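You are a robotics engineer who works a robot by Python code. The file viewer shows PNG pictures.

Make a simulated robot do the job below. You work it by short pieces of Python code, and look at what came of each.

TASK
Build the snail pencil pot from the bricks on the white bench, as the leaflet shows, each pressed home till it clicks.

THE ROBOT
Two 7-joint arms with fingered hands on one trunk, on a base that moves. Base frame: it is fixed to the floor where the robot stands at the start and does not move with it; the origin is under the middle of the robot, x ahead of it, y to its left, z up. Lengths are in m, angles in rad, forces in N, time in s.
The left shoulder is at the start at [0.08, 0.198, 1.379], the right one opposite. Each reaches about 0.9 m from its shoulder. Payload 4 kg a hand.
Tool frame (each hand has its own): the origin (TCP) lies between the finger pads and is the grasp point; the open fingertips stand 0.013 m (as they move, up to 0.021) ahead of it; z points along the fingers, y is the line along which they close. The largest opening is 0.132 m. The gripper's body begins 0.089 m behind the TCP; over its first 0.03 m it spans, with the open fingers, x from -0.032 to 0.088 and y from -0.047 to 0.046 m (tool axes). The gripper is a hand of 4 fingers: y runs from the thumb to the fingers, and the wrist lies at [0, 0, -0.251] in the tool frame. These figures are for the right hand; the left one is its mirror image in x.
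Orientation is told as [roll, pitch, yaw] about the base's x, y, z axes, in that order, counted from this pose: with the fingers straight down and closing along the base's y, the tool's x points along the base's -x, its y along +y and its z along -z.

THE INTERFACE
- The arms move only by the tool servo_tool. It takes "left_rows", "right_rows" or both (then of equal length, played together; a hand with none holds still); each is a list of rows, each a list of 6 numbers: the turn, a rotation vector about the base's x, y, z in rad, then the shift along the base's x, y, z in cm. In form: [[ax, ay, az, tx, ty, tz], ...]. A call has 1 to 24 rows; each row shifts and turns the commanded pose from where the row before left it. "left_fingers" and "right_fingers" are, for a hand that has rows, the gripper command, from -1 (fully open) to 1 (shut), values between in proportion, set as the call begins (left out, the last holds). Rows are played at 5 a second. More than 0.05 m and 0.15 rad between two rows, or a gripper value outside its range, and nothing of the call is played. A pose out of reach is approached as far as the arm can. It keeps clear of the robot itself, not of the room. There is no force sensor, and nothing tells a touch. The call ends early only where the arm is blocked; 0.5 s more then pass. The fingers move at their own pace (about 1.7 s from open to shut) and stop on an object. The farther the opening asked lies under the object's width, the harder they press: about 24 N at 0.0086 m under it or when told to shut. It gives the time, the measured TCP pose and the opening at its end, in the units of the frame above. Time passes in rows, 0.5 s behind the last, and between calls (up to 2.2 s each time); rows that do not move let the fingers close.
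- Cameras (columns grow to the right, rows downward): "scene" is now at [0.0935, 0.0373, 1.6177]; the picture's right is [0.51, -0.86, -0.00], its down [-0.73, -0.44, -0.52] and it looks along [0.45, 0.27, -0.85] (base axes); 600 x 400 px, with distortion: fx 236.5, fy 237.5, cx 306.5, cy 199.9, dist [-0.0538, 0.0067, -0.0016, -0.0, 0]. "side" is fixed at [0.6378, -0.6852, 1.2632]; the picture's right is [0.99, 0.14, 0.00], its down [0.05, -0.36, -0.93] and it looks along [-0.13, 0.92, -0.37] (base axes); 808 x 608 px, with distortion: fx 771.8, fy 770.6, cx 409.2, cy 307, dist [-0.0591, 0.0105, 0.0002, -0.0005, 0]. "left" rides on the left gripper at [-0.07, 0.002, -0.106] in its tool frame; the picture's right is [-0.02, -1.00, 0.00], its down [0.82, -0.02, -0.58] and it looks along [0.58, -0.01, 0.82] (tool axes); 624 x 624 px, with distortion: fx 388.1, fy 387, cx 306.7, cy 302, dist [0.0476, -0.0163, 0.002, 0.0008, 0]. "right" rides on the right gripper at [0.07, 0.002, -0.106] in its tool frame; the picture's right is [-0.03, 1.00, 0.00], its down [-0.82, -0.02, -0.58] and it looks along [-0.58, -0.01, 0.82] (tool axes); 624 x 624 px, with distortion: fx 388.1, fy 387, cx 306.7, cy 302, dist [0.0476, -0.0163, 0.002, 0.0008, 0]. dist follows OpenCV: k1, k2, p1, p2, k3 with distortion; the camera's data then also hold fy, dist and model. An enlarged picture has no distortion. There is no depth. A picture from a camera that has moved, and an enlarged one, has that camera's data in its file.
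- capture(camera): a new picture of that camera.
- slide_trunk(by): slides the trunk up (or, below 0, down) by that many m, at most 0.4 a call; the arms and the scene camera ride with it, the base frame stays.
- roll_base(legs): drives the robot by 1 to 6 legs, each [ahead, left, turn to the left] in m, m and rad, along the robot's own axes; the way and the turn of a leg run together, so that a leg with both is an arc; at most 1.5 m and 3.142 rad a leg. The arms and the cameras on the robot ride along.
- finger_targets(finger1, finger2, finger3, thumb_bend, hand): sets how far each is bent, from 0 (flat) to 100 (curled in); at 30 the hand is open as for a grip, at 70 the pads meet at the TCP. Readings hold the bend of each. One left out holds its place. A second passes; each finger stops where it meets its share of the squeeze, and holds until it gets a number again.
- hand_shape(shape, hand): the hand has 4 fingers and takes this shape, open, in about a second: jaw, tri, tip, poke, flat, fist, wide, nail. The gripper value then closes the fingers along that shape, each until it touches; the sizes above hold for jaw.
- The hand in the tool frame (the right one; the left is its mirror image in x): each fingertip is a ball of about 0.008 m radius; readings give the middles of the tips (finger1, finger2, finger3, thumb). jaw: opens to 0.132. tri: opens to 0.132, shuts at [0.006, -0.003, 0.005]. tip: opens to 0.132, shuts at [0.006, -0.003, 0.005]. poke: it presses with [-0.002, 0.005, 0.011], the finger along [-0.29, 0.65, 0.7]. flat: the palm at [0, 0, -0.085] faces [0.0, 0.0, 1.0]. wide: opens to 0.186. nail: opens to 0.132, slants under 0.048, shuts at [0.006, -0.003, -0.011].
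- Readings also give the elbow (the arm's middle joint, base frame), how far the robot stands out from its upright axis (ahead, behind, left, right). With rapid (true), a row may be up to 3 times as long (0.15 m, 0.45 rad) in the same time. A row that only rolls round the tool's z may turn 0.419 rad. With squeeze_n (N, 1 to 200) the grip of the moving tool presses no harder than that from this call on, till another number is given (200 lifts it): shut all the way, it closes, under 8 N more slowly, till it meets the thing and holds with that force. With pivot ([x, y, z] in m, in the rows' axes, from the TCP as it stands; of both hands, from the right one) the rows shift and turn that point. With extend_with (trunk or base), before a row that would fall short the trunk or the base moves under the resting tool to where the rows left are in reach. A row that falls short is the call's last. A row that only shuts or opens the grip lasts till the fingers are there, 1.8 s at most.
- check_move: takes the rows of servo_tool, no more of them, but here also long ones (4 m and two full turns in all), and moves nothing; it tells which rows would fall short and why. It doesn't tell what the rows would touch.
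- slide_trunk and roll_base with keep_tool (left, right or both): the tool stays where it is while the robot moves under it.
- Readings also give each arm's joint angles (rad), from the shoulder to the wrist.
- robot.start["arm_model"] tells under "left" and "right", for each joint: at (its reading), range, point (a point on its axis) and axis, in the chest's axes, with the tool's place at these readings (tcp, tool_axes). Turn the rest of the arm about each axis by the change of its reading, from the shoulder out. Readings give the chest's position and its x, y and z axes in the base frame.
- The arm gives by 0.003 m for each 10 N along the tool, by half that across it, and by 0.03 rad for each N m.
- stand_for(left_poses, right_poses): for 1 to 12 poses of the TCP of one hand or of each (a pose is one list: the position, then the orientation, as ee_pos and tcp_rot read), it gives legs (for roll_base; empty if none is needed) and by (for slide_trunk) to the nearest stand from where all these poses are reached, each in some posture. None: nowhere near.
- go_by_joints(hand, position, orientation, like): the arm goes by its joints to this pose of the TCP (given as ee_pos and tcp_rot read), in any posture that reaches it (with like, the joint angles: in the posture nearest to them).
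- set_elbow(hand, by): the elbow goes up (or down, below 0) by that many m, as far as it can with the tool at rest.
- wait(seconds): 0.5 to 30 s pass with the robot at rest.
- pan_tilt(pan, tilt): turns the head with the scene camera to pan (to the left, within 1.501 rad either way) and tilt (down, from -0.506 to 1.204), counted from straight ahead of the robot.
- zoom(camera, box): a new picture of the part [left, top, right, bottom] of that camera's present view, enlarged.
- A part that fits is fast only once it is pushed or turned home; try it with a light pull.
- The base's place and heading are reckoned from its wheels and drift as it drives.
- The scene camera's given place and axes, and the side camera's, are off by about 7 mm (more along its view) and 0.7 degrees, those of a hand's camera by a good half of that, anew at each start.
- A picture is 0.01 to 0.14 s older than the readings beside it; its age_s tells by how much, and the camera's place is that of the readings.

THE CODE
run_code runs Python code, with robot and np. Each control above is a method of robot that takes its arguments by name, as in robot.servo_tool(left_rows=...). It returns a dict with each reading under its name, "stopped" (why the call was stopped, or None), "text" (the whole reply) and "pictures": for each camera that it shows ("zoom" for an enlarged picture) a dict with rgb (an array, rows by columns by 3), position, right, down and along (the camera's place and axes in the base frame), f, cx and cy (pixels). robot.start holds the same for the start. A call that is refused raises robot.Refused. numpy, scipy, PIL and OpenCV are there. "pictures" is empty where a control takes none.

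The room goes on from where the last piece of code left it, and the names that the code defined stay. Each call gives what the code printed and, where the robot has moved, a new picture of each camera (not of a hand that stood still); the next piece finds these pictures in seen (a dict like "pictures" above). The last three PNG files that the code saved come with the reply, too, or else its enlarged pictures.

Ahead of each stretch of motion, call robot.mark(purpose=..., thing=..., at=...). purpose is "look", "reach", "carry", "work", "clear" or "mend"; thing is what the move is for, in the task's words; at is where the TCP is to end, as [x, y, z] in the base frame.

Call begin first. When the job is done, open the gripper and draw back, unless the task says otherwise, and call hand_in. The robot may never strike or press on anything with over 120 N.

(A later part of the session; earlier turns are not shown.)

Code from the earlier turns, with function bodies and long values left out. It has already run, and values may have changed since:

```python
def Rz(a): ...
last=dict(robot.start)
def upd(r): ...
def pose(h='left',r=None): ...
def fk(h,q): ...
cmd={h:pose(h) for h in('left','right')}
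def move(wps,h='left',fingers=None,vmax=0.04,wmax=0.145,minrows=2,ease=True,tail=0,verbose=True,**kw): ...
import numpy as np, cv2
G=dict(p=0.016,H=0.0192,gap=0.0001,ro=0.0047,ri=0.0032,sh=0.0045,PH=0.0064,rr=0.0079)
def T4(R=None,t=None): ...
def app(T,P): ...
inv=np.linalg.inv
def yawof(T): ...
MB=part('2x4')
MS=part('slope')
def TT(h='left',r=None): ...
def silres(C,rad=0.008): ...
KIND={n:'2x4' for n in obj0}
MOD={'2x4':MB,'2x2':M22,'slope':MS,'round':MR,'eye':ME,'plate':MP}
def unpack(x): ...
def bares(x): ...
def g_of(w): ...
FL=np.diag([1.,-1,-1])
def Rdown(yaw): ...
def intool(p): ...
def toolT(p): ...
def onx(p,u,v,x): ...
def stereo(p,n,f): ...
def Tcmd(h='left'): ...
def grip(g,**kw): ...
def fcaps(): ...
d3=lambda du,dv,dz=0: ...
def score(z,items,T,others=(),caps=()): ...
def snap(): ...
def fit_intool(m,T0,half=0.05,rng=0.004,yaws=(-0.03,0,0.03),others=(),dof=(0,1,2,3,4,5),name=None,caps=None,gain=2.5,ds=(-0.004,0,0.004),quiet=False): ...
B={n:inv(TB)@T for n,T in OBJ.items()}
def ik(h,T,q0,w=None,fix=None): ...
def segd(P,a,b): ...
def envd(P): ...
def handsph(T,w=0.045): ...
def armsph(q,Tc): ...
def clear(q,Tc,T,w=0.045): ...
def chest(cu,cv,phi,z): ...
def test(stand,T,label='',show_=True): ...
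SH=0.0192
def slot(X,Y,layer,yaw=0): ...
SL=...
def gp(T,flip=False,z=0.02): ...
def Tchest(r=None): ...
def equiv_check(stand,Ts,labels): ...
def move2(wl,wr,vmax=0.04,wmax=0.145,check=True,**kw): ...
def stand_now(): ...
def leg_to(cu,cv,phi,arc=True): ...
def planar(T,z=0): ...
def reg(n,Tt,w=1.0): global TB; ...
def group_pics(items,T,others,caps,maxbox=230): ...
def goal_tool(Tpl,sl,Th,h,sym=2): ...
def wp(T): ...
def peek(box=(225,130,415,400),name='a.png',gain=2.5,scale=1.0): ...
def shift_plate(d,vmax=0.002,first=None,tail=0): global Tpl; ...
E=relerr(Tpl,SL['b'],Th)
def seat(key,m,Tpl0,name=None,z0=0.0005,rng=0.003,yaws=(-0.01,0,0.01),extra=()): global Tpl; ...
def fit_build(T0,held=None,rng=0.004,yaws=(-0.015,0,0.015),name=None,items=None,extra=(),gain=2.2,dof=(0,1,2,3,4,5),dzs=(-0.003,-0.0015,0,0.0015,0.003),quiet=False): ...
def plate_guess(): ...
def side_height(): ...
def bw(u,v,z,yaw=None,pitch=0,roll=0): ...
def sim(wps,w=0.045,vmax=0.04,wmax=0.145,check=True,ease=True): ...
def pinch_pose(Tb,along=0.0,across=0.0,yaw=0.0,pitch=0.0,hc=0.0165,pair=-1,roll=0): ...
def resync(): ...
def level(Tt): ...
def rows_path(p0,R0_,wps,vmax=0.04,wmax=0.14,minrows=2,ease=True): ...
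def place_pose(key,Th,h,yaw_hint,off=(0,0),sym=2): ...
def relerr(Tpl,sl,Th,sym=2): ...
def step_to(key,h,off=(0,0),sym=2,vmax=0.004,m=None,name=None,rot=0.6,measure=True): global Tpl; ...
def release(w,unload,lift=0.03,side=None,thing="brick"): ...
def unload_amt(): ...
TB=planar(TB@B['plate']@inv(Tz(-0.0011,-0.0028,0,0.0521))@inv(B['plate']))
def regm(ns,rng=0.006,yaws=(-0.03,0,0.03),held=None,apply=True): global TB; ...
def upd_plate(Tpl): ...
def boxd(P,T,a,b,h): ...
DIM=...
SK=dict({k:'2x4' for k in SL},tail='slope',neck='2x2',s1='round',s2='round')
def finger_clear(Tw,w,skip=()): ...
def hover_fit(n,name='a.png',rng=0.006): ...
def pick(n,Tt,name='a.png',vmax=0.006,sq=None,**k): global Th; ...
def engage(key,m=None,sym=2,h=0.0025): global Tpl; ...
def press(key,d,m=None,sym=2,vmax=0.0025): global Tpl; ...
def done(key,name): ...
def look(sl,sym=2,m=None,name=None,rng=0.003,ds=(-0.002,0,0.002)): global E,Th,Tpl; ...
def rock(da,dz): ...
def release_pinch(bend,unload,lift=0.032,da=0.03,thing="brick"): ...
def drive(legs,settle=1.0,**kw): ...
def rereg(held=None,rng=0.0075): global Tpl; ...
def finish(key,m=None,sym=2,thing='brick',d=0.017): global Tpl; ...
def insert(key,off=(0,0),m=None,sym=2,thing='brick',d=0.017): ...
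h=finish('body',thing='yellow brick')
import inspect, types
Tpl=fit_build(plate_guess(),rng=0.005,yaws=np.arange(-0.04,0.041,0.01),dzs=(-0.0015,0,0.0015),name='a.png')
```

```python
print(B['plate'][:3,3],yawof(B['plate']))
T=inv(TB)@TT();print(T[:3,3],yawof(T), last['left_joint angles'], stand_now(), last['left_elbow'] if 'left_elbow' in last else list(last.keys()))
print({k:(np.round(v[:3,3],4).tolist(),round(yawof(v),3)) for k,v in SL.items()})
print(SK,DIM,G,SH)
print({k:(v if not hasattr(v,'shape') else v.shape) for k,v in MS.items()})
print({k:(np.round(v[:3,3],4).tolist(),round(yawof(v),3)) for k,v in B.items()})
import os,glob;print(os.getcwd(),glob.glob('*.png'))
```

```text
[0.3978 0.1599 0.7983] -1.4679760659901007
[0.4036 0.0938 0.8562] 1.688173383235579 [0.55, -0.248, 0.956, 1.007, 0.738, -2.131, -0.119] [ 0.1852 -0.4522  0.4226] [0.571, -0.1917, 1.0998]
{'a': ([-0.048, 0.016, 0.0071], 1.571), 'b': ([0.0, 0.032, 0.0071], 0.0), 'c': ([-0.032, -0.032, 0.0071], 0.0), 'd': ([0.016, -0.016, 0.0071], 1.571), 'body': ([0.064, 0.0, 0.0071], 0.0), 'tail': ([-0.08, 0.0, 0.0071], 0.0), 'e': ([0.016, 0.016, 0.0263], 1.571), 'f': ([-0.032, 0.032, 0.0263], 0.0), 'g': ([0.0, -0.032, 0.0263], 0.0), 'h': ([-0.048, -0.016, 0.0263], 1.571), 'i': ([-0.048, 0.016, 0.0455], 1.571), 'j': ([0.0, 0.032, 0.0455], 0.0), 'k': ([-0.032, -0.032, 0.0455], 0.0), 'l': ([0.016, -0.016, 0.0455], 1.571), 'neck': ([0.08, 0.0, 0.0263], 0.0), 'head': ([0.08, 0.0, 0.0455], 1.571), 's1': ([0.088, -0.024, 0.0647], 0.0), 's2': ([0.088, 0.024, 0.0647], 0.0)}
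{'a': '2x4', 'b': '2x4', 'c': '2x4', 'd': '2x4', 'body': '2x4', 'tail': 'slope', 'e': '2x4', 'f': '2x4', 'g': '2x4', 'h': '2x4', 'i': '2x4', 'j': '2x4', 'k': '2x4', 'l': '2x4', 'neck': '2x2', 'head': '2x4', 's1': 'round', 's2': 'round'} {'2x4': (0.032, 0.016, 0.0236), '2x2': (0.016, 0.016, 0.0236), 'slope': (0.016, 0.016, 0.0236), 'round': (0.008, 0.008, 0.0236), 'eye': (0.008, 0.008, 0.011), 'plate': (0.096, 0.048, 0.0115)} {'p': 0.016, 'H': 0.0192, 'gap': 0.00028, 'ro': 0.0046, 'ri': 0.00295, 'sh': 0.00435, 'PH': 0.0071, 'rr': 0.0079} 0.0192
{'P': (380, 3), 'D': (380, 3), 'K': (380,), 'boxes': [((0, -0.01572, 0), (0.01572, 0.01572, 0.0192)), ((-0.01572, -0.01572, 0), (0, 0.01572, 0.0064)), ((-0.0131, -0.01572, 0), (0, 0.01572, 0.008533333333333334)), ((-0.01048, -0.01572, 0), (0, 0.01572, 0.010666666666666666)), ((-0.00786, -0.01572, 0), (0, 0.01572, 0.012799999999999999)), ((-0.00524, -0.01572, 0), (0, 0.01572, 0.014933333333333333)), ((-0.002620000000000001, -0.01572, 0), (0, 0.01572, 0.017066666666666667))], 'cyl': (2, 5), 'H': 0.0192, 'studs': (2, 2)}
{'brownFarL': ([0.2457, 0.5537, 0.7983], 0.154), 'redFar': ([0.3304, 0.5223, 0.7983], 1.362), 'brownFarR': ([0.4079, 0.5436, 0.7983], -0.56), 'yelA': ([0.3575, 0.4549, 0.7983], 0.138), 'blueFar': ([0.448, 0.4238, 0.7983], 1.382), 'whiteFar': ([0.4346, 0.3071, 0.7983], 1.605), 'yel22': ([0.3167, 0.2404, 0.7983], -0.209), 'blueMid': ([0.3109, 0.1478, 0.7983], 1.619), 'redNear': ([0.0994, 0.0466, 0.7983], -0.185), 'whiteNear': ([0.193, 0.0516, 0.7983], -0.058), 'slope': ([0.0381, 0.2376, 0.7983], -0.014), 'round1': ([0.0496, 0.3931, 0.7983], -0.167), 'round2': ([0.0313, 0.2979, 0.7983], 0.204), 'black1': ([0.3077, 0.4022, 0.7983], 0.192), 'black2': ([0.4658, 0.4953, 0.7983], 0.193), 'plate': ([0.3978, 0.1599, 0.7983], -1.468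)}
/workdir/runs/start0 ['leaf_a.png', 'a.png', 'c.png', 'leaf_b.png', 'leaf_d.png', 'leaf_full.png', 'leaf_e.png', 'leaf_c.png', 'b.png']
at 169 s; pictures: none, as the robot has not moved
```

View /workdir/runs/start0/leaf_full.png

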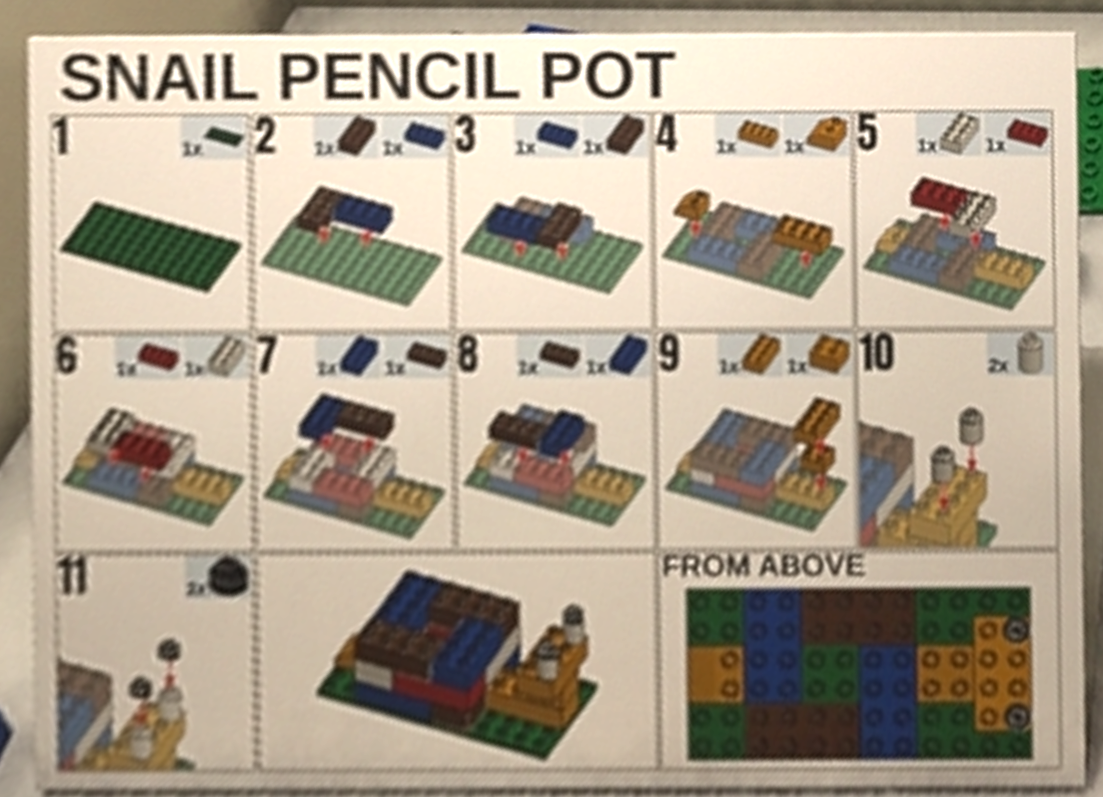

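```python
resync()
KS=dict(along=0.003,yaw=np.pi,hc=0.017,pair=-1)
Tg=TB@pinch_pose(B['slope'],**KS);Thv=Tg.copy();Thv[2,3]+=0.036
print((inv(TB)@Tg)[:3,3],yawof(inv(TB)@Tg))
wps=[bw(0.31,0.005,0.868,2.05),bw(0.17,-0.008,0.868,2.6),bw(0.04,0.03,0.868,3.1),bw(0.02,0.15,0.866,3.12),wp(Thv)]
print(sim(wps,w=0.046))
finger_clear(Tg,0.046,skip=('slope',))
print(last['text'])
```

```text
[0.0231 0.2378 0.8203] 3.1274128095652083
rows 20 min clearance mm [wall,left wall,leaflet] arm [ 59. 331.  57.] @ [ 0 19  6] hand [ 46. 321.  28.] @ [ 0 19  9] ik 0.0 q end [ 1.46  0.22  0.72  0.66  0.64 -1.96  0.31]
True
hand clearance mm {'round2': np.float64(5.4), 'leaflet': np.float64(26.2), 'round1': np.float64(93.2), 'redNear': np.float64(117.2)}
time: 168.6
left_ee_pos: [0.7766, 0.035, 0.8562]
left_tcp_rot: [0.001, -0.003, -1.591]
left_opening: 0.0445
left_shape: jaw
left_bend: [56.0, 56.0, 57.0, 57.0]
left_fingertips: [[-0.0185, 0.0307, 0.0058], [0.0177, 0.0301, 0.0058], [0.0181, -0.0301, 0.0049], [-0.0192, -0.0297, 0.0045]]
left_joint angles: [0.55, -0.248, 0.956, 1.007, 0.738, -2.131, -0.119]
left_elbow: [0.571, -0.1917, 1.0998]
right_ee_pos: [0.6791, -0.5759, 0.5991]
right_tcp_rot: [0.0, 0.003, 0.283]
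right_opening: 0.1318
right_shape: jaw
right_bend: [30.0, 30.0, 30.0, 30.0]
right_fingertips: [[0.0177, 0.0743, 0.005], [-0.0185, 0.074, 0.0046], [-0.0178, -0.0736, 0.0052], [0.0183, -0.0742, 0.0053]]
right_joint angles: [-0.541, -0.696, 0.374, 1.229, 2.857, 1.059, 1.827]
right_elbow: [0.5326, -0.7369, 1.066]
left joints allow a turn about the tool's z of: [2.967, -3.316]
trunk travel left (down, up): [-0.776, 0.064]
robot x, y, heading: [0.4854, -0.4759, 0.285]
stands out: [0.495, 0.275, 0.465, 0.336]
chest position: [0.4865, -0.4745, 1.3666]
chest axes: [[0.9599, 0.2803, -0.0007], [-0.2803, 0.9599, -0.0004], [0.0006, 0.0006, 1.0]]
head pan, tilt: [0.552, 1.051]
at 169 s; pictures: scene, side
```

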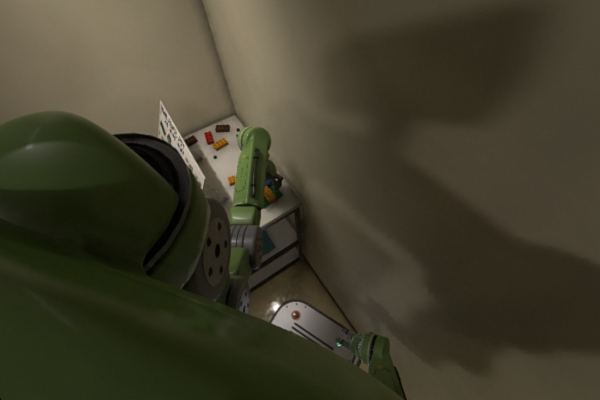

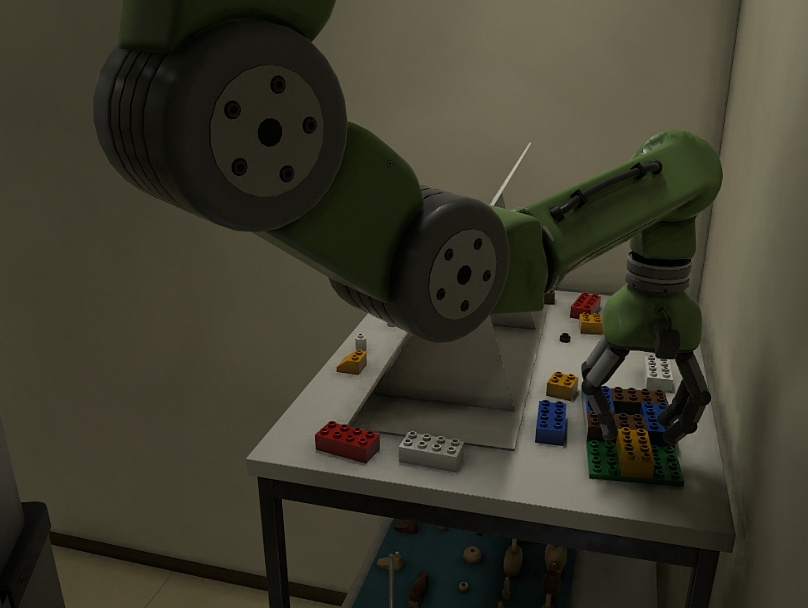

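```python
wps=[bw(0.31,0.008,0.868,2.05),bw(0.17,-0.003,0.866,2.6),bw(0.04,0.03,0.866,3.1),bw(0.02,0.15,0.864,3.12),wp(Thv)]
if sim(wps,w=0.045):
    robot.mark(purpose="reach",thing="yellow slope brick",at=[float(x) for x in Tg[:3,3]])
    r=move(wps,tail=1)
    if not r['stopped']: Th=hover_fit('slope')
```

```text
rows 20 min clearance mm [wall,left wall,leaflet] arm [ 59. 331.  52.] @ [ 0 19  6] hand [ 46. 321.  26.] @ [ 0 19  8] ik 0.0 q end [ 1.46  0.22  0.72  0.66  0.64 -1.96  0.31]
STOPPED stopped in row 6 (left hand): the arm was blocked (arm near the robot's body); the commanded pose is now the measured one
time: 170.7
left_ee_pos: [0.677, -0.0292, 0.8674]
left_tcp_rot: [0.004, 0.002, -1.247]
left_opening: 0.0445
left_shape: jaw
left_bend: [56.0, 56.0, 57.0, 57.0]
left_fingertips: [[-0.0185, 0.0307, 0.0058], [0.0177, 0.0301, 0.0058], [0.0181, -0.0301, 0.0049], [-0.0192, -0.0297, 0.0045]]
left_joint angles: [0.658, -0.67, 0.983, 1.496, 0.819, -2.265, 0.201]
left_elbow: [0.4961, -0.2752, 1.0839]
right_ee_pos: [0.6777, -0.5744, 0.599]
right_tcp_rot: [0.0, 0.003, 0.283]
right_opening: 0.1318
right_shape: jaw
right_bend: [30.0, 30.0, 30.0, 30.0]
right_fingertips: [[0.0177, 0.0743, 0.005], [-0.0185, 0.074, 0.0046], [-0.0178, -0.0736, 0.0052], [0.0183, -0.0742, 0.0053]]
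right_joint angles: [-0.541, -0.756, 0.487, 1.162, 2.861, 1.045, 1.831]
right_elbow: [0.5336, -0.7355, 1.0691]
left joints allow a turn about the tool's z of: [3.491, -0.524]
trunk travel left (down, up): [-0.773, 0.067]
robot x, y, heading: [0.4854, -0.4759, 0.285]
stands out: [0.376, 0.275, 0.43, 0.335]
chest position: [0.4859, -0.4734, 1.3634]
chest axes: [[0.9599, 0.2803, -0.0013], [-0.2803, 0.9599, -0.0007], [0.001, 0.0011, 1.0]]
head pan, tilt: [0.552, 1.051]
stopped in row 6 (left hand): the arm was blocked (arm near the robot's body); the commanded pose is now the measured one
at 171 s; pictures: scene, left, side
```

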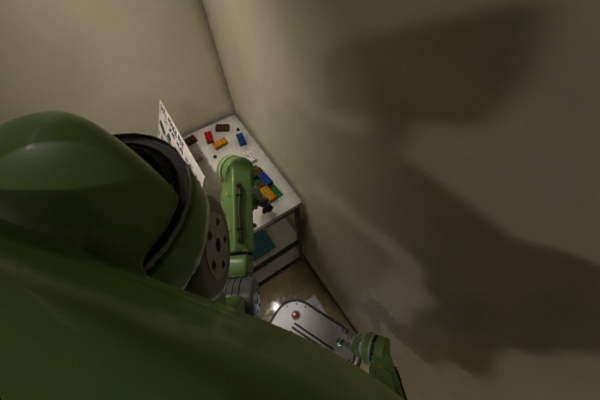

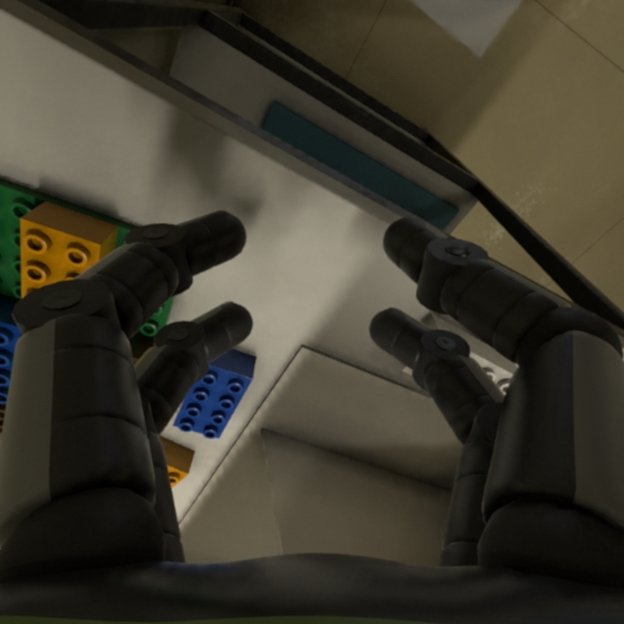

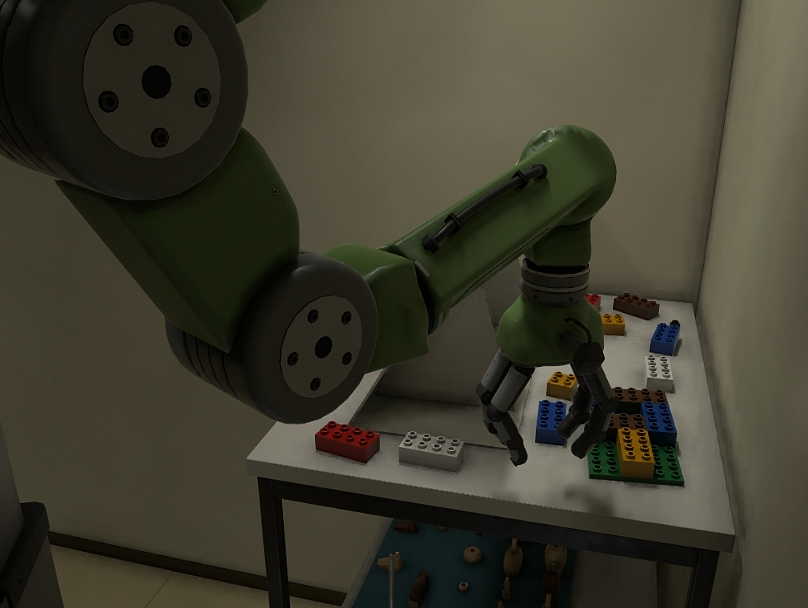

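```python
Tc=Tchest();q0=np.array(last['left_joint angles'])
for lab,T in (('now',TT()),('via',T4(*bw(0.17,-0.003,0.866,2.6)[::-1])),('via2',T4(*bw(0.04,0.03,0.866,3.1)[::-1])),('slope',Tg),('tail',TB@T4(Rz(1.67)@FL,[0.39,0.255,0.86]))):
    print(lab)
    for q3 in (0.98,0.7,0.4,0.15,-0.1):
        q,e=ik('left',inv(Tc)@T,q0,fix=(2,q3));p,R,pts,ax=fk('left',q);ca,ch=clear(q,inv(TB)@Tc,inv(TB)@T)
        print(q3,np.round(q,2),round(e,4),'j3',np.round(pts[2],3),'j4',np.round(pts[3],3),np.round(ca*1000))
```

```text
now
0.98 [ 0.65 -0.67  0.98  1.49  0.82 -2.26  0.2 ] 0.0 j3 [-0.003  0.134 -0.132] j4 [ 0.065  0.187 -0.28 ] [142. 553.  71.]
0.7 [ 0.65 -0.51  0.7   1.69  0.91 -2.4   0.3 ] 0.0 j3 [ 0.014  0.148 -0.147] j4 [ 0.068  0.189 -0.304] [142. 553.  71.]
0.4 [ 0.65 -0.34  0.4   1.89  1.01 -2.53  0.39] 0.0 j3 [ 0.035  0.163 -0.158] j4 [ 0.072  0.192 -0.323] [142. 553.  71.]
0.15 [ 0.65 -0.2   0.15  2.03  1.07 -2.61  0.46] 0.0 j3 [ 0.052  0.177 -0.164] j4 [ 0.074  0.194 -0.334] [142. 553.  71.]
-0.1 [ 0.65 -0.07 -0.1   2.17  1.11 -2.66  0.5 ] 0.0 j3 [ 0.07   0.19  -0.167] j4 [ 0.075  0.195 -0.339] [142. 553.  71.]
via
0.98 [ 1.18 -0.86  0.98  1.65  0.79 -2.22  0.22] 0.0 j3 [ 0.03   0.08  -0.109] j4 [ 0.052  0.131 -0.272] [253. 572.  70.]
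0.7 [ 1.18 -0.69  0.7   1.84  0.88 -2.36  0.31] 0.0 j3 [ 0.038  0.099 -0.13 ] j4 [ 0.053  0.134 -0.297] [253. 572.  70.]
0.4 [ 1.18 -0.51  0.4   2.03  0.97 -2.49  0.41] 0.0 j3 [ 0.048  0.122 -0.146] j4 [ 0.054  0.138 -0.317] [254. 572.  70.]
0.15 [ 1.18 -0.37  0.15  2.18  1.04 -2.57  0.47] 0.0 j3 [ 0.056  0.141 -0.156] j4 [ 0.056  0.141 -0.328] [255. 572.  70.]
-0.1 [ 1.18 -0.23 -0.1   2.31  1.07 -2.61  0.5 ] 0.0 j3 [ 0.064  0.161 -0.163] j4 [ 0.056  0.142 -0.334] [255. 572.  70.]
via2
0.98 [ 1.62 -0.62  0.98  1.44  0.82 -2.27  0.31] 0.0 j3 [ 0.084  0.1   -0.136] j4 [ 0.079  0.193 -0.281] [212. 539. 147.]
0.7 [ 1.62 -0.47  0.7   1.65  0.91 -2.41  0.4 ] 0.0 j3 [ 0.083  0.122 -0.15 ] j4 [ 0.079  0.196 -0.305] [222. 539. 147.]
0.4 [ 1.62 -0.3   0.4   1.84  1.01 -2.53  0.5 ] 0.0 j3 [ 0.082  0.148 -0.16 ] j4 [ 0.079  0.201 -0.324] [234. 539. 147.]
0.15 [ 1.62 -0.17  0.15  1.99  1.07 -2.61  0.56] 0.0 j3 [ 0.08   0.17  -0.165] j4 [ 0.079  0.203 -0.334] [244. 539. 146.]
-0.1 [ 1.62 -0.04 -0.1   2.13  1.11 -2.65  0.6 ] 0.0 j3 [ 0.079  0.191 -0.168] j4 [ 0.079  0.205 -0.339] [254. 539. 145.]
slope
0.98 [ 1.46  0.24  0.97  0.13  0.48 -1.6   0.15] 0.0 j3 [ 0.083  0.238 -0.163] j4 [ 0.102  0.407 -0.187] [256. 331. 103.]
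0.7 [ 1.46  0.25  0.7   0.55  0.56 -1.8   0.24] 0.0 j3 [ 0.084  0.238 -0.163] j4 [ 0.101  0.394 -0.232] [256. 331.  89.]
0.4 [ 1.46  0.33  0.4   0.85  0.62 -1.93  0.3 ] 0.0 j3 [ 0.085  0.252 -0.158] j4 [ 0.1    0.39  -0.259] [256. 331.  81.]
0.15 [ 1.46  0.43  0.15  1.04  0.66 -1.99  0.33] 0.0 j3 [ 0.087  0.267 -0.152] j4 [ 0.1    0.389 -0.273] [256. 331.  77.]
-0.1 [ 1.46  0.55 -0.1   1.2   0.67 -2.02  0.35] 0.0 j3 [ 0.089  0.284 -0.143] j4 [ 0.1    0.389 -0.279] [256. 331.  75.]
tail
0.98 [ 0.74  0.45  0.88  0.04  0.49 -1.64 -0.57] 0.0 j3 [ 0.133  0.247 -0.151] j4 [ 0.26   0.362 -0.156] [ 65. 314.  63.]
0.7 [ 0.74  0.42  0.7   0.39  0.57 -1.81 -0.49] 0.0 j3 [ 0.129  0.243 -0.153] j4 [ 0.252  0.356 -0.195] [ 65. 314.  46.]
0.4 [ 0.74  0.48  0.4   0.73  0.64 -1.97 -0.42] 0.0 j3 [ 0.137  0.25  -0.148] j4 [ 0.249  0.353 -0.227] [ 65. 314.  34.]
0.15 [ 0.74  0.57  0.15  0.93  0.68 -2.04 -0.38] 0.0 j3 [ 0.146  0.259 -0.141] j4 [ 0.249  0.352 -0.242] [ 65. 314.  31.]
-0.1 [ 0.74  0.69 -0.1   1.09  0.7  -2.07 -0.36] 0.0 j3 [ 0.158  0.269 -0.13 ] j4 [ 0.249  0.352 -0.249] [ 65. 314.  29.]
at 171 s; pictures: none, as the robot has not moved
```

```python
robot.mark(purpose="reach",thing="yellow slope brick",at=[float(x) for x in Tg[:3,3]])
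r=upd(robot.set_elbow(hand='left',by=-0.047));print(r['stopped'],r['left_joint angles'],r['time']);cmd['left']=pose('left')
wps=[bw(0.27,0.0,0.868,2.2),bw(0.17,-0.008,0.866,2.6),bw(0.04,0.03,0.866,3.1),bw(0.02,0.15,0.864,3.12),wp(Thv)]
if sim(wps,w=0.045):
    r=move(wps,tail=1)
    if not r['stopped']: Th=hover_fit('slope')
```

```text
None [0.658, -0.616, 0.895, 1.567, 0.86, -2.328, 0.243] 171.7
rows 17 min clearance mm [wall,left wall,leaflet] arm [151. 331.  56.] @ [ 0 16  2] hand [138. 321.  27.] @ [ 0 16  6] ik 0.0 q end [ 1.46  0.27  0.56  0.84  0.69 -2.06  0.37]
t 176.3 rows 18 pos [0.419  0.2305 0.8576] err mm [-0.5  0.7  1.3] rot err [ 0.003  -0.0005 -0.0012] open 0.0445 q [1.461, 0.248, 0.614, 0.815, 0.696, -2.061, 0.368]
fit mm [-17.11  -0.02  57.1 ] rot [-0.0012 -0.0013 -3.137 ] 0.752 2.52 270 279 0.067
slope vs map mm [1.5 0.7 2.2] -0.006
at 176 s; pictures: scene, left, side, a.png
```

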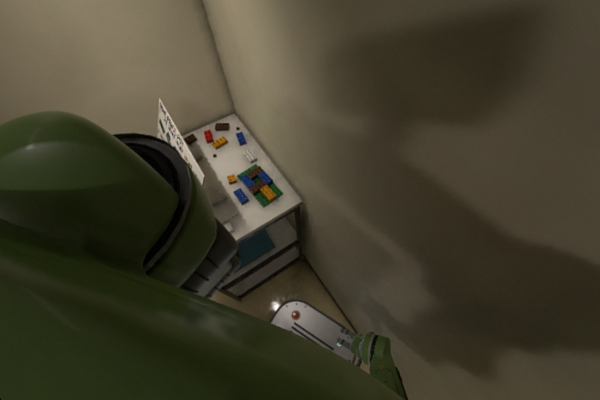

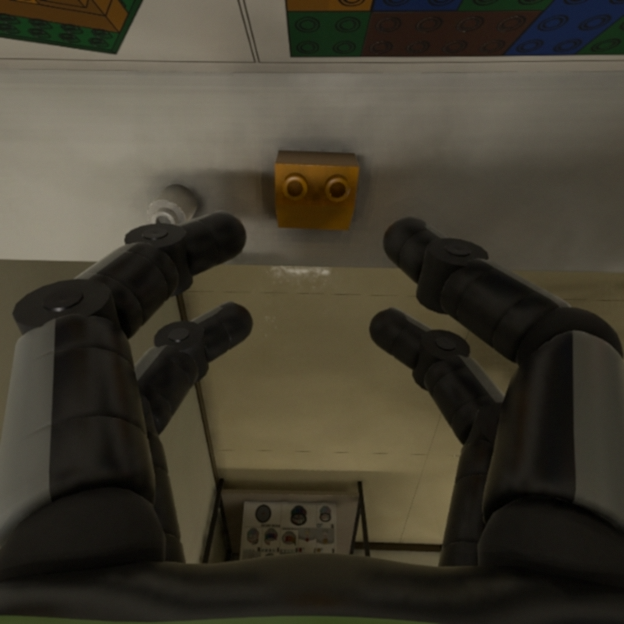

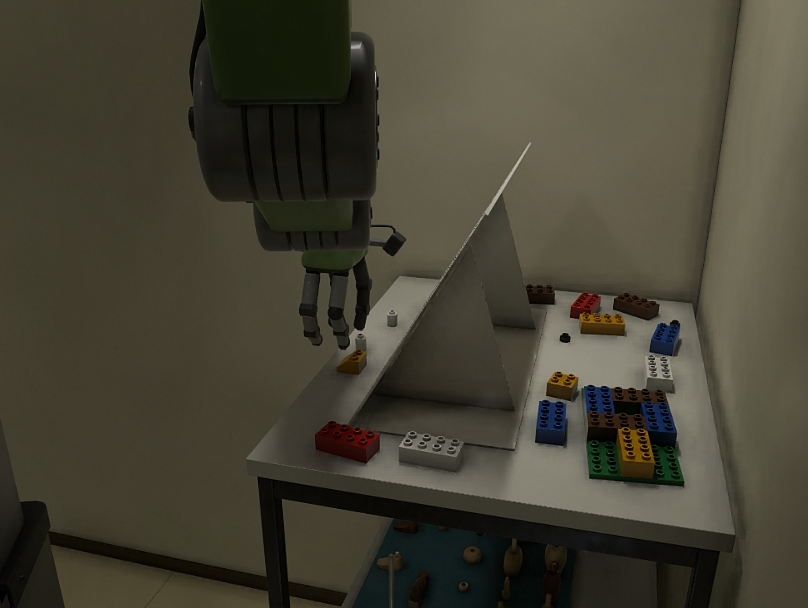

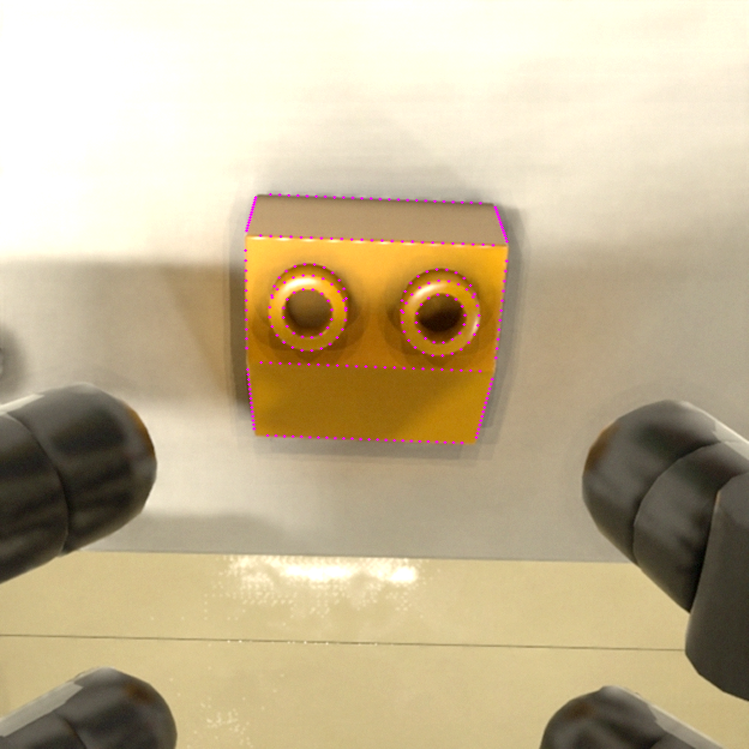

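```python
def pick(n,Tt,name='a.png',vmax=0.006,sq=None,extra=0,**k):
    global Th
    m=MOD[KIND[n]];resync();Tb=level(Tt);Tg=pinch_pose(Tb,**k);p,R=cmd['left']
    mid=Tg[:3,3].copy();mid[2]=p[2]+0.25*(mid[2]-p[2])
    r=move([(mid,Tg[:3,:3]),wp(Tg)],vmax=vmax,wmax=0.03)
    grip(1.0,**({} if sq is None else dict(squeeze_n=sq)))
    if extra:
        r=upd(robot.wait(seconds=extra));print(r['left_fingertips'],r['left_bend'])
    snap();rd=len(m['studs'])==1
    Th=fit_intool(m,inv(Tg)@Tb,name=name,half=0.025 if rd else 0.05,dof=(0,1,2,3,4) if rd else (0,1,2,3,4,5),yaws=(0,) if rd else (-0.03,0,0.03));del B[n]
    print('tips in part',np.round(app(inv(Th),np.array(last['left_fingertips']))*1000,1).tolist())
    return Th
Th=pick('slope',Th,extra=1.2,**KS)
```

```text
t 178.1 rows 7 pos [0.4211 0.2297 0.8207] err mm [ 0.1 -0.8 -1.2] rot err [ 0.001  -0.0002  0.0033] open 0.0445 q [1.457, 0.297, 0.48, 0.815, 0.63, -1.941, 0.305]
grip 179.4 0.0251 [[-0.0186, 0.0245, 0.005], [0.0177, 0.0149, 0.0048], [0.0179, -0.0147, 0.0047], [-0.0196, -0.0228, 0.0053]] [60.0, 66.0, 66.0, 61.0] None
[[-0.0178, 0.0216, 0.0044], [0.0185, 0.0044, 0.0049], [0.0183, -0.0045, 0.0046], [-0.0191, -0.0198, 0.0047]] [62.0, 71.0, 71.0, 62.0]
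fit mm [-14.8    0.82  20.93] rot [ 0.0003  0.0061 -3.1402] 0.621 2.22 246 253 0.083
tips in part [[3.0, 20.7, 16.6], [-33.3, 3.5, 16.0], [-33.1, -5.4, 16.3], [4.3, -20.7, 16.1]]
at 181 s; pictures: scene, left, side, a.png
```

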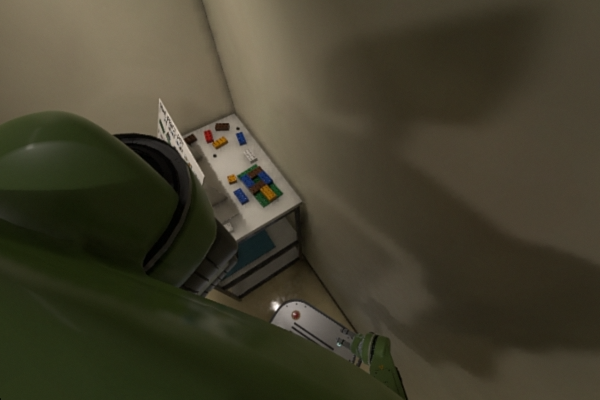

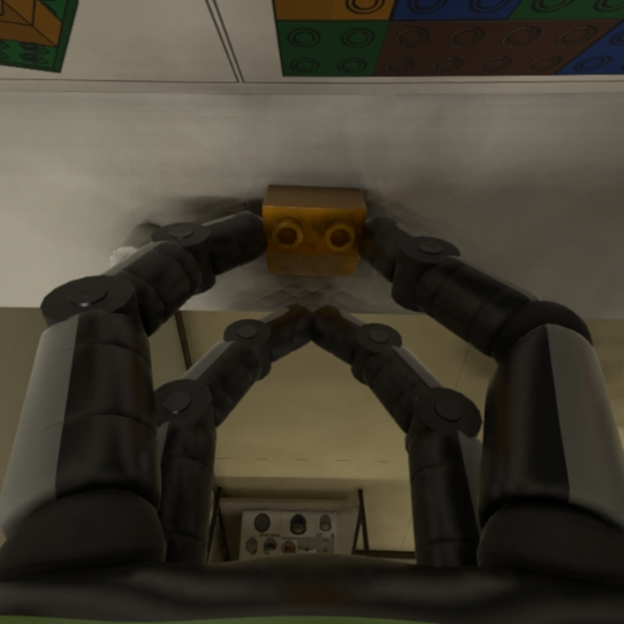

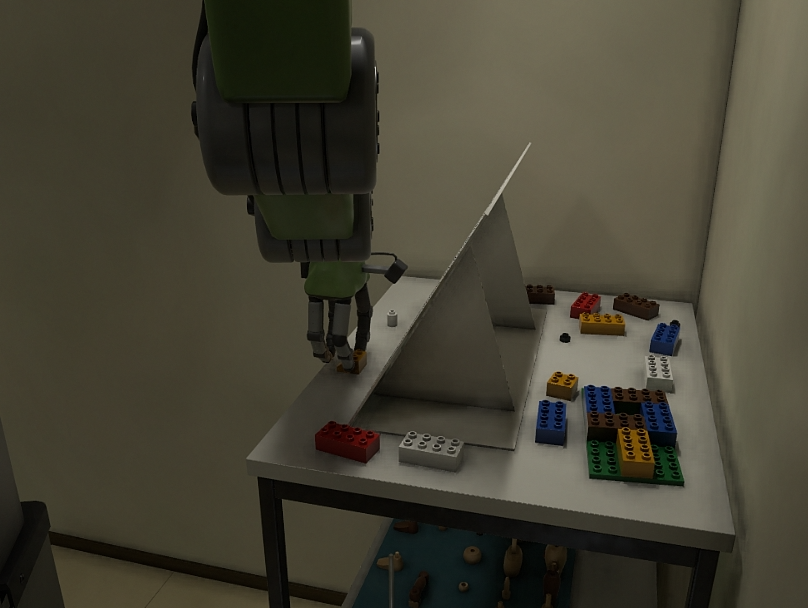

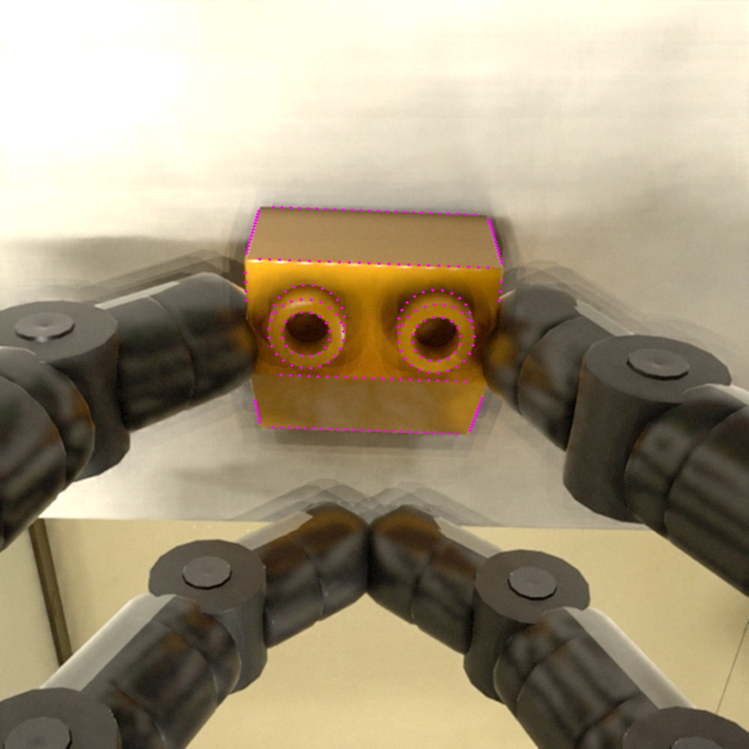

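```python
Tp=place_pose('tail',Th,0.027,1.67,off=(-0.002,0),sym=1);print((inv(TB)@Tp)[:3,3],yawof(inv(TB)@Tp))
Tp0=place_pose('tail',Th,0.0,1.67,sym=1);finger_clear(Tp0,0.03)
pb=(inv(TB)@Tp)[:3,3];p,R=cmd['left']
wps=[(p+d3(-0.002,-0.004,0.04),None),bw(0.02,0.15,0.868,3.12),bw(0.04,0.03,0.868,3.1),bw(0.17,-0.006,0.868,2.6),bw(0.31,0.012,0.872,2.05),bw(0.395,0.13,0.874,1.72),bw(pb[0]+0.002,pb[1]-0.015,0.868,1.68),wp(Tp)]
ok=sim(wps,w=0.03)
if ok:
    robot.mark(purpose="carry",thing="yellow slope brick",at=[float(x) for x in Tp0[:3,3]])
    r=move(wps,tail=1)
    if not r['stopped']:
        Tpl=plate_guess();look(SL['tail'],1,MS,name='a.png',rng=0.005)
```

```text
[0.387  0.2561 0.8533] 1.6749611488936977
hand clearance mm {'whiteFar': np.float64(-0.1), 'plate': np.float64(2.9), 'c': np.float64(4.3), 'a': np.float64(4.3)}
rows 25 min clearance mm [wall,left wall,leaflet] arm [ 60. 313.  29.] @ [18 24 24] hand [ 51. 318.  26.] @ [18 24  9] ik 0.0 q end [ 0.75  0.5   0.34  0.77  0.65 -1.98 -0.42]
STOPPED stopped in row 1 (left hand): the arm was blocked (arm near the robot's body); the commanded pose is now the measured one
time: 184.8
left_ee_pos: [0.5975, -0.0343, 0.8687]
left_tcp_rot: [-0.002, -0.001, -0.925]
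left_opening: 0.0174
left_shape: jaw
left_bend: [62.0, 72.0, 71.0, 62.0]
left_fingertips: [[-0.0184, 0.0213, 0.0043], [0.018, 0.0046, 0.0041], [0.0177, -0.0051, 0.004], [-0.0191, -0.0189, 0.0041]]
left_joint angles: [0.909, -0.817, 0.988, 1.637, 0.826, -2.278, 0.278]
left_elbow: [0.4815, -0.3154, 1.0839]
right_ee_pos: [0.679, -0.5767, 0.6001]
right_tcp_rot: [0.0, 0.001, 0.283]
right_opening: 0.1318
right_shape: jaw
right_bend: [30.0, 30.0, 30.0, 30.0]
right_fingertips: [[0.0177, 0.0743, 0.005], [-0.0185, 0.074, 0.0046], [-0.0178, -0.0736, 0.0052], [0.0183, -0.0742, 0.0053]]
right_joint angles: [-0.541, -0.815, 0.599, 1.105, 2.864, 1.038, 1.834]
right_elbow: [0.5348, -0.7325, 1.0724]
left joints allow a turn about the tool's z of: [3.491, 0.0]
trunk travel left (down, up): [-0.767, 0.073]
robot x, y, heading: [0.4854, -0.4759, 0.285]
stands out: [0.298, 0.275, 0.444, 0.34]
chest position: [0.4856, -0.4758, 1.3574]
chest axes: [[0.9599, 0.2803, 0.0], [-0.2803, 0.9599, 0.0], [0.0, 0.0, 1.0]]
head pan, tilt: [0.552, 1.051]
stopped in row 1 (left hand): the arm was blocked (arm near the robot's body); the commanded pose is now the measured one
at 185 s; pictures: scene, left, side
```

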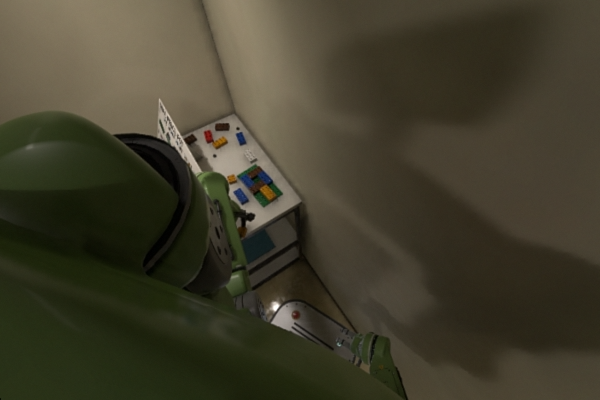

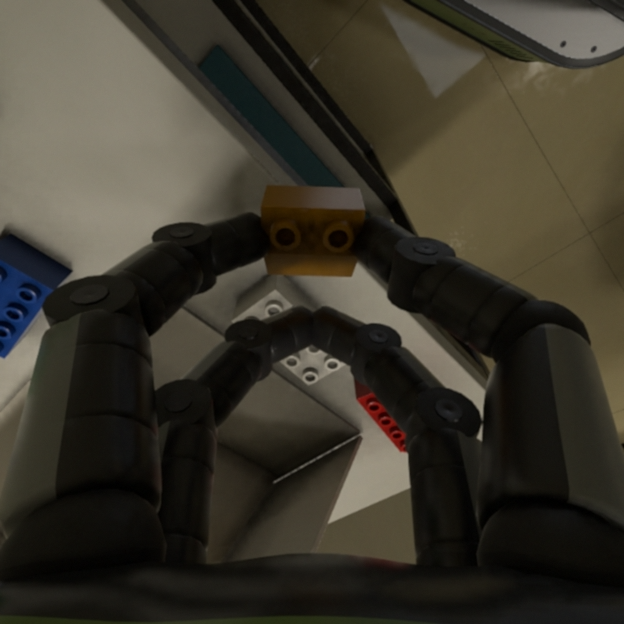

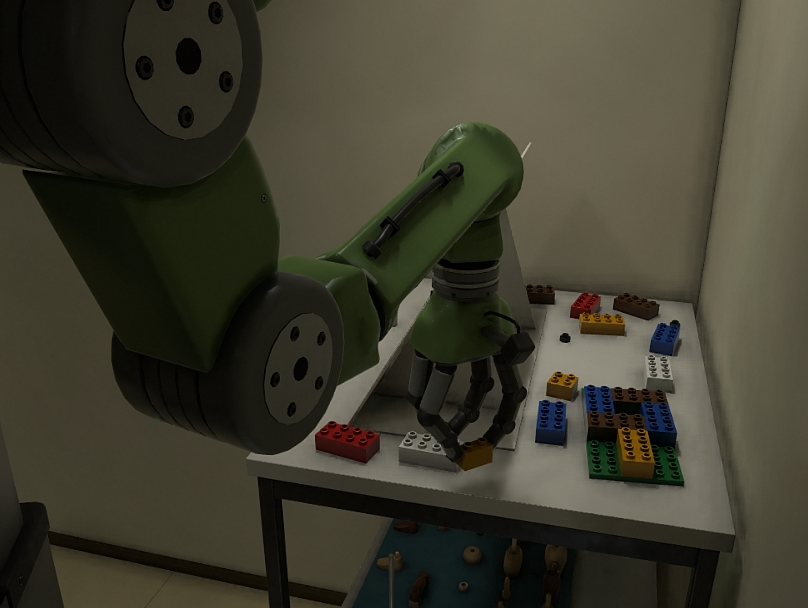

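```python
print((inv(TB)@TT())[:3,3],yawof(inv(TB)@TT()))
wps=[bw(0.31,0.035,0.870,2.05),bw(0.39,0.13,0.874,1.72),bw(pb[0]+0.002,pb[1]-0.015,0.868,1.68),wp(Tp)]
ok=sim(wps,w=0.03)
if ok:
    r=move(wps,tail=1)
    if not r['stopped']:
        Tpl=plate_guess();look(SL['tail'],1,MS,name='a.png',rng=0.005)
```

```text
[0.2357 0.0006 0.8687] 2.3541733832355787
rows 13 min clearance mm [wall,left wall,leaflet] arm [ 65. 313.  30.] @ [ 6 12 12] hand [ 56. 318.  43.] @ [ 6 12  1] ik 0.0 q end [ 0.75  0.49  0.4   0.71  0.64 -1.95 -0.43]
t 188.1 rows 14 pos [0.7819 0.1995 0.8513] err mm [-0.5  1.4 -2. ] rot err [-0.0011  0.0039 -0.0028] open 0.0174 q [0.749, 0.473, 0.445, 0.672, 0.63, -1.937, -0.44]
build fit: moved mm [ 0.6  -0.24  0.06] rot [ 0.0004 -0.0065 -0.0001] 2.78 4 2281 2298 0.072 
fit mm [-14.85   1.45  20.44] rot [ 0.0007  0.0016 -3.141 ] 0.842 2.0 235 250 0.061
held vs slot (plate axes): mm [-3.72  0.19 25.96] rot [-0.0015  0.0051 -0.0019]
plate in bench [0.3976 0.1593 0.7984] tips in part [[3.5, 19.8, 16.2], [-32.8, 3.1, 16.4], [-32.5, -6.6, 16.4], [4.3, -20.4, 16.3]]
at 188 s; pictures: scene, left, side, a.png
```

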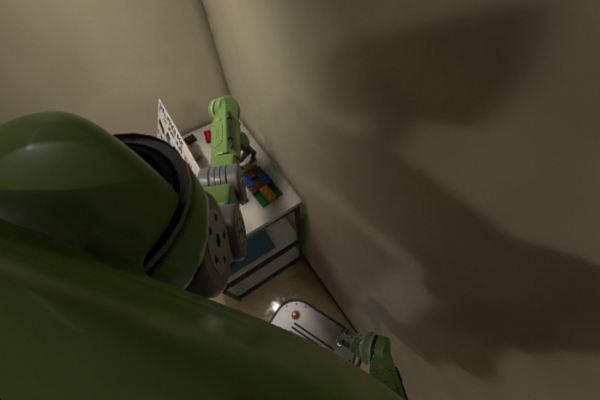

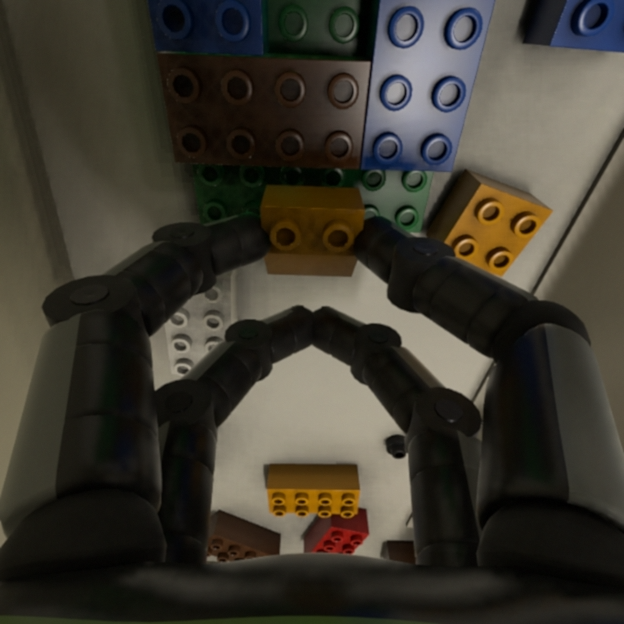

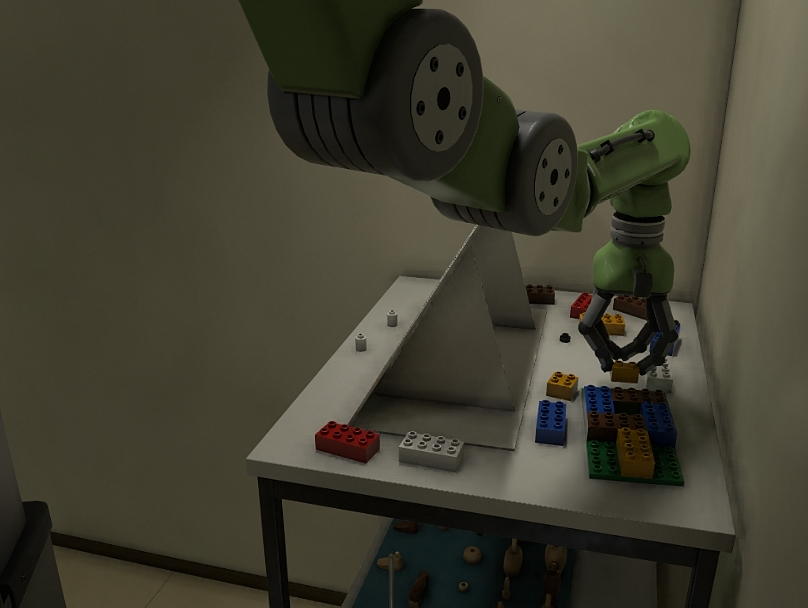

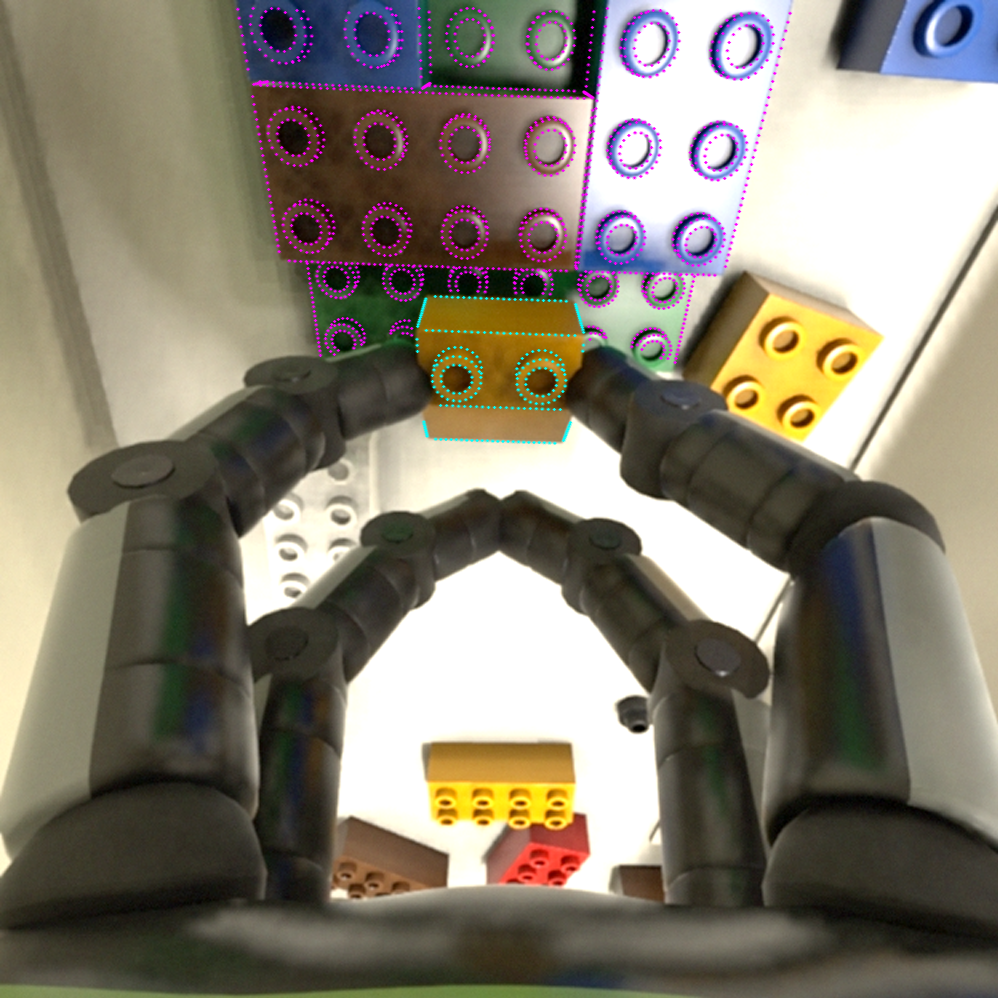

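```python
p,R=cmd['left']
ok=sim([(p+[0,0,-0.038],None)],w=0.03,vmax=0.004)
```

```text
rows 11 min clearance mm [wall,left wall,leaflet] arm [ 69. 313.  26.] @ [ 0  0 10] hand [ 60. 318.  92.] @ [ 0  0 10] ik 0.0 q end [ 0.75  0.54  0.32  0.62  0.56 -1.78 -0.51]
at 188 s; pictures: scene, side
```

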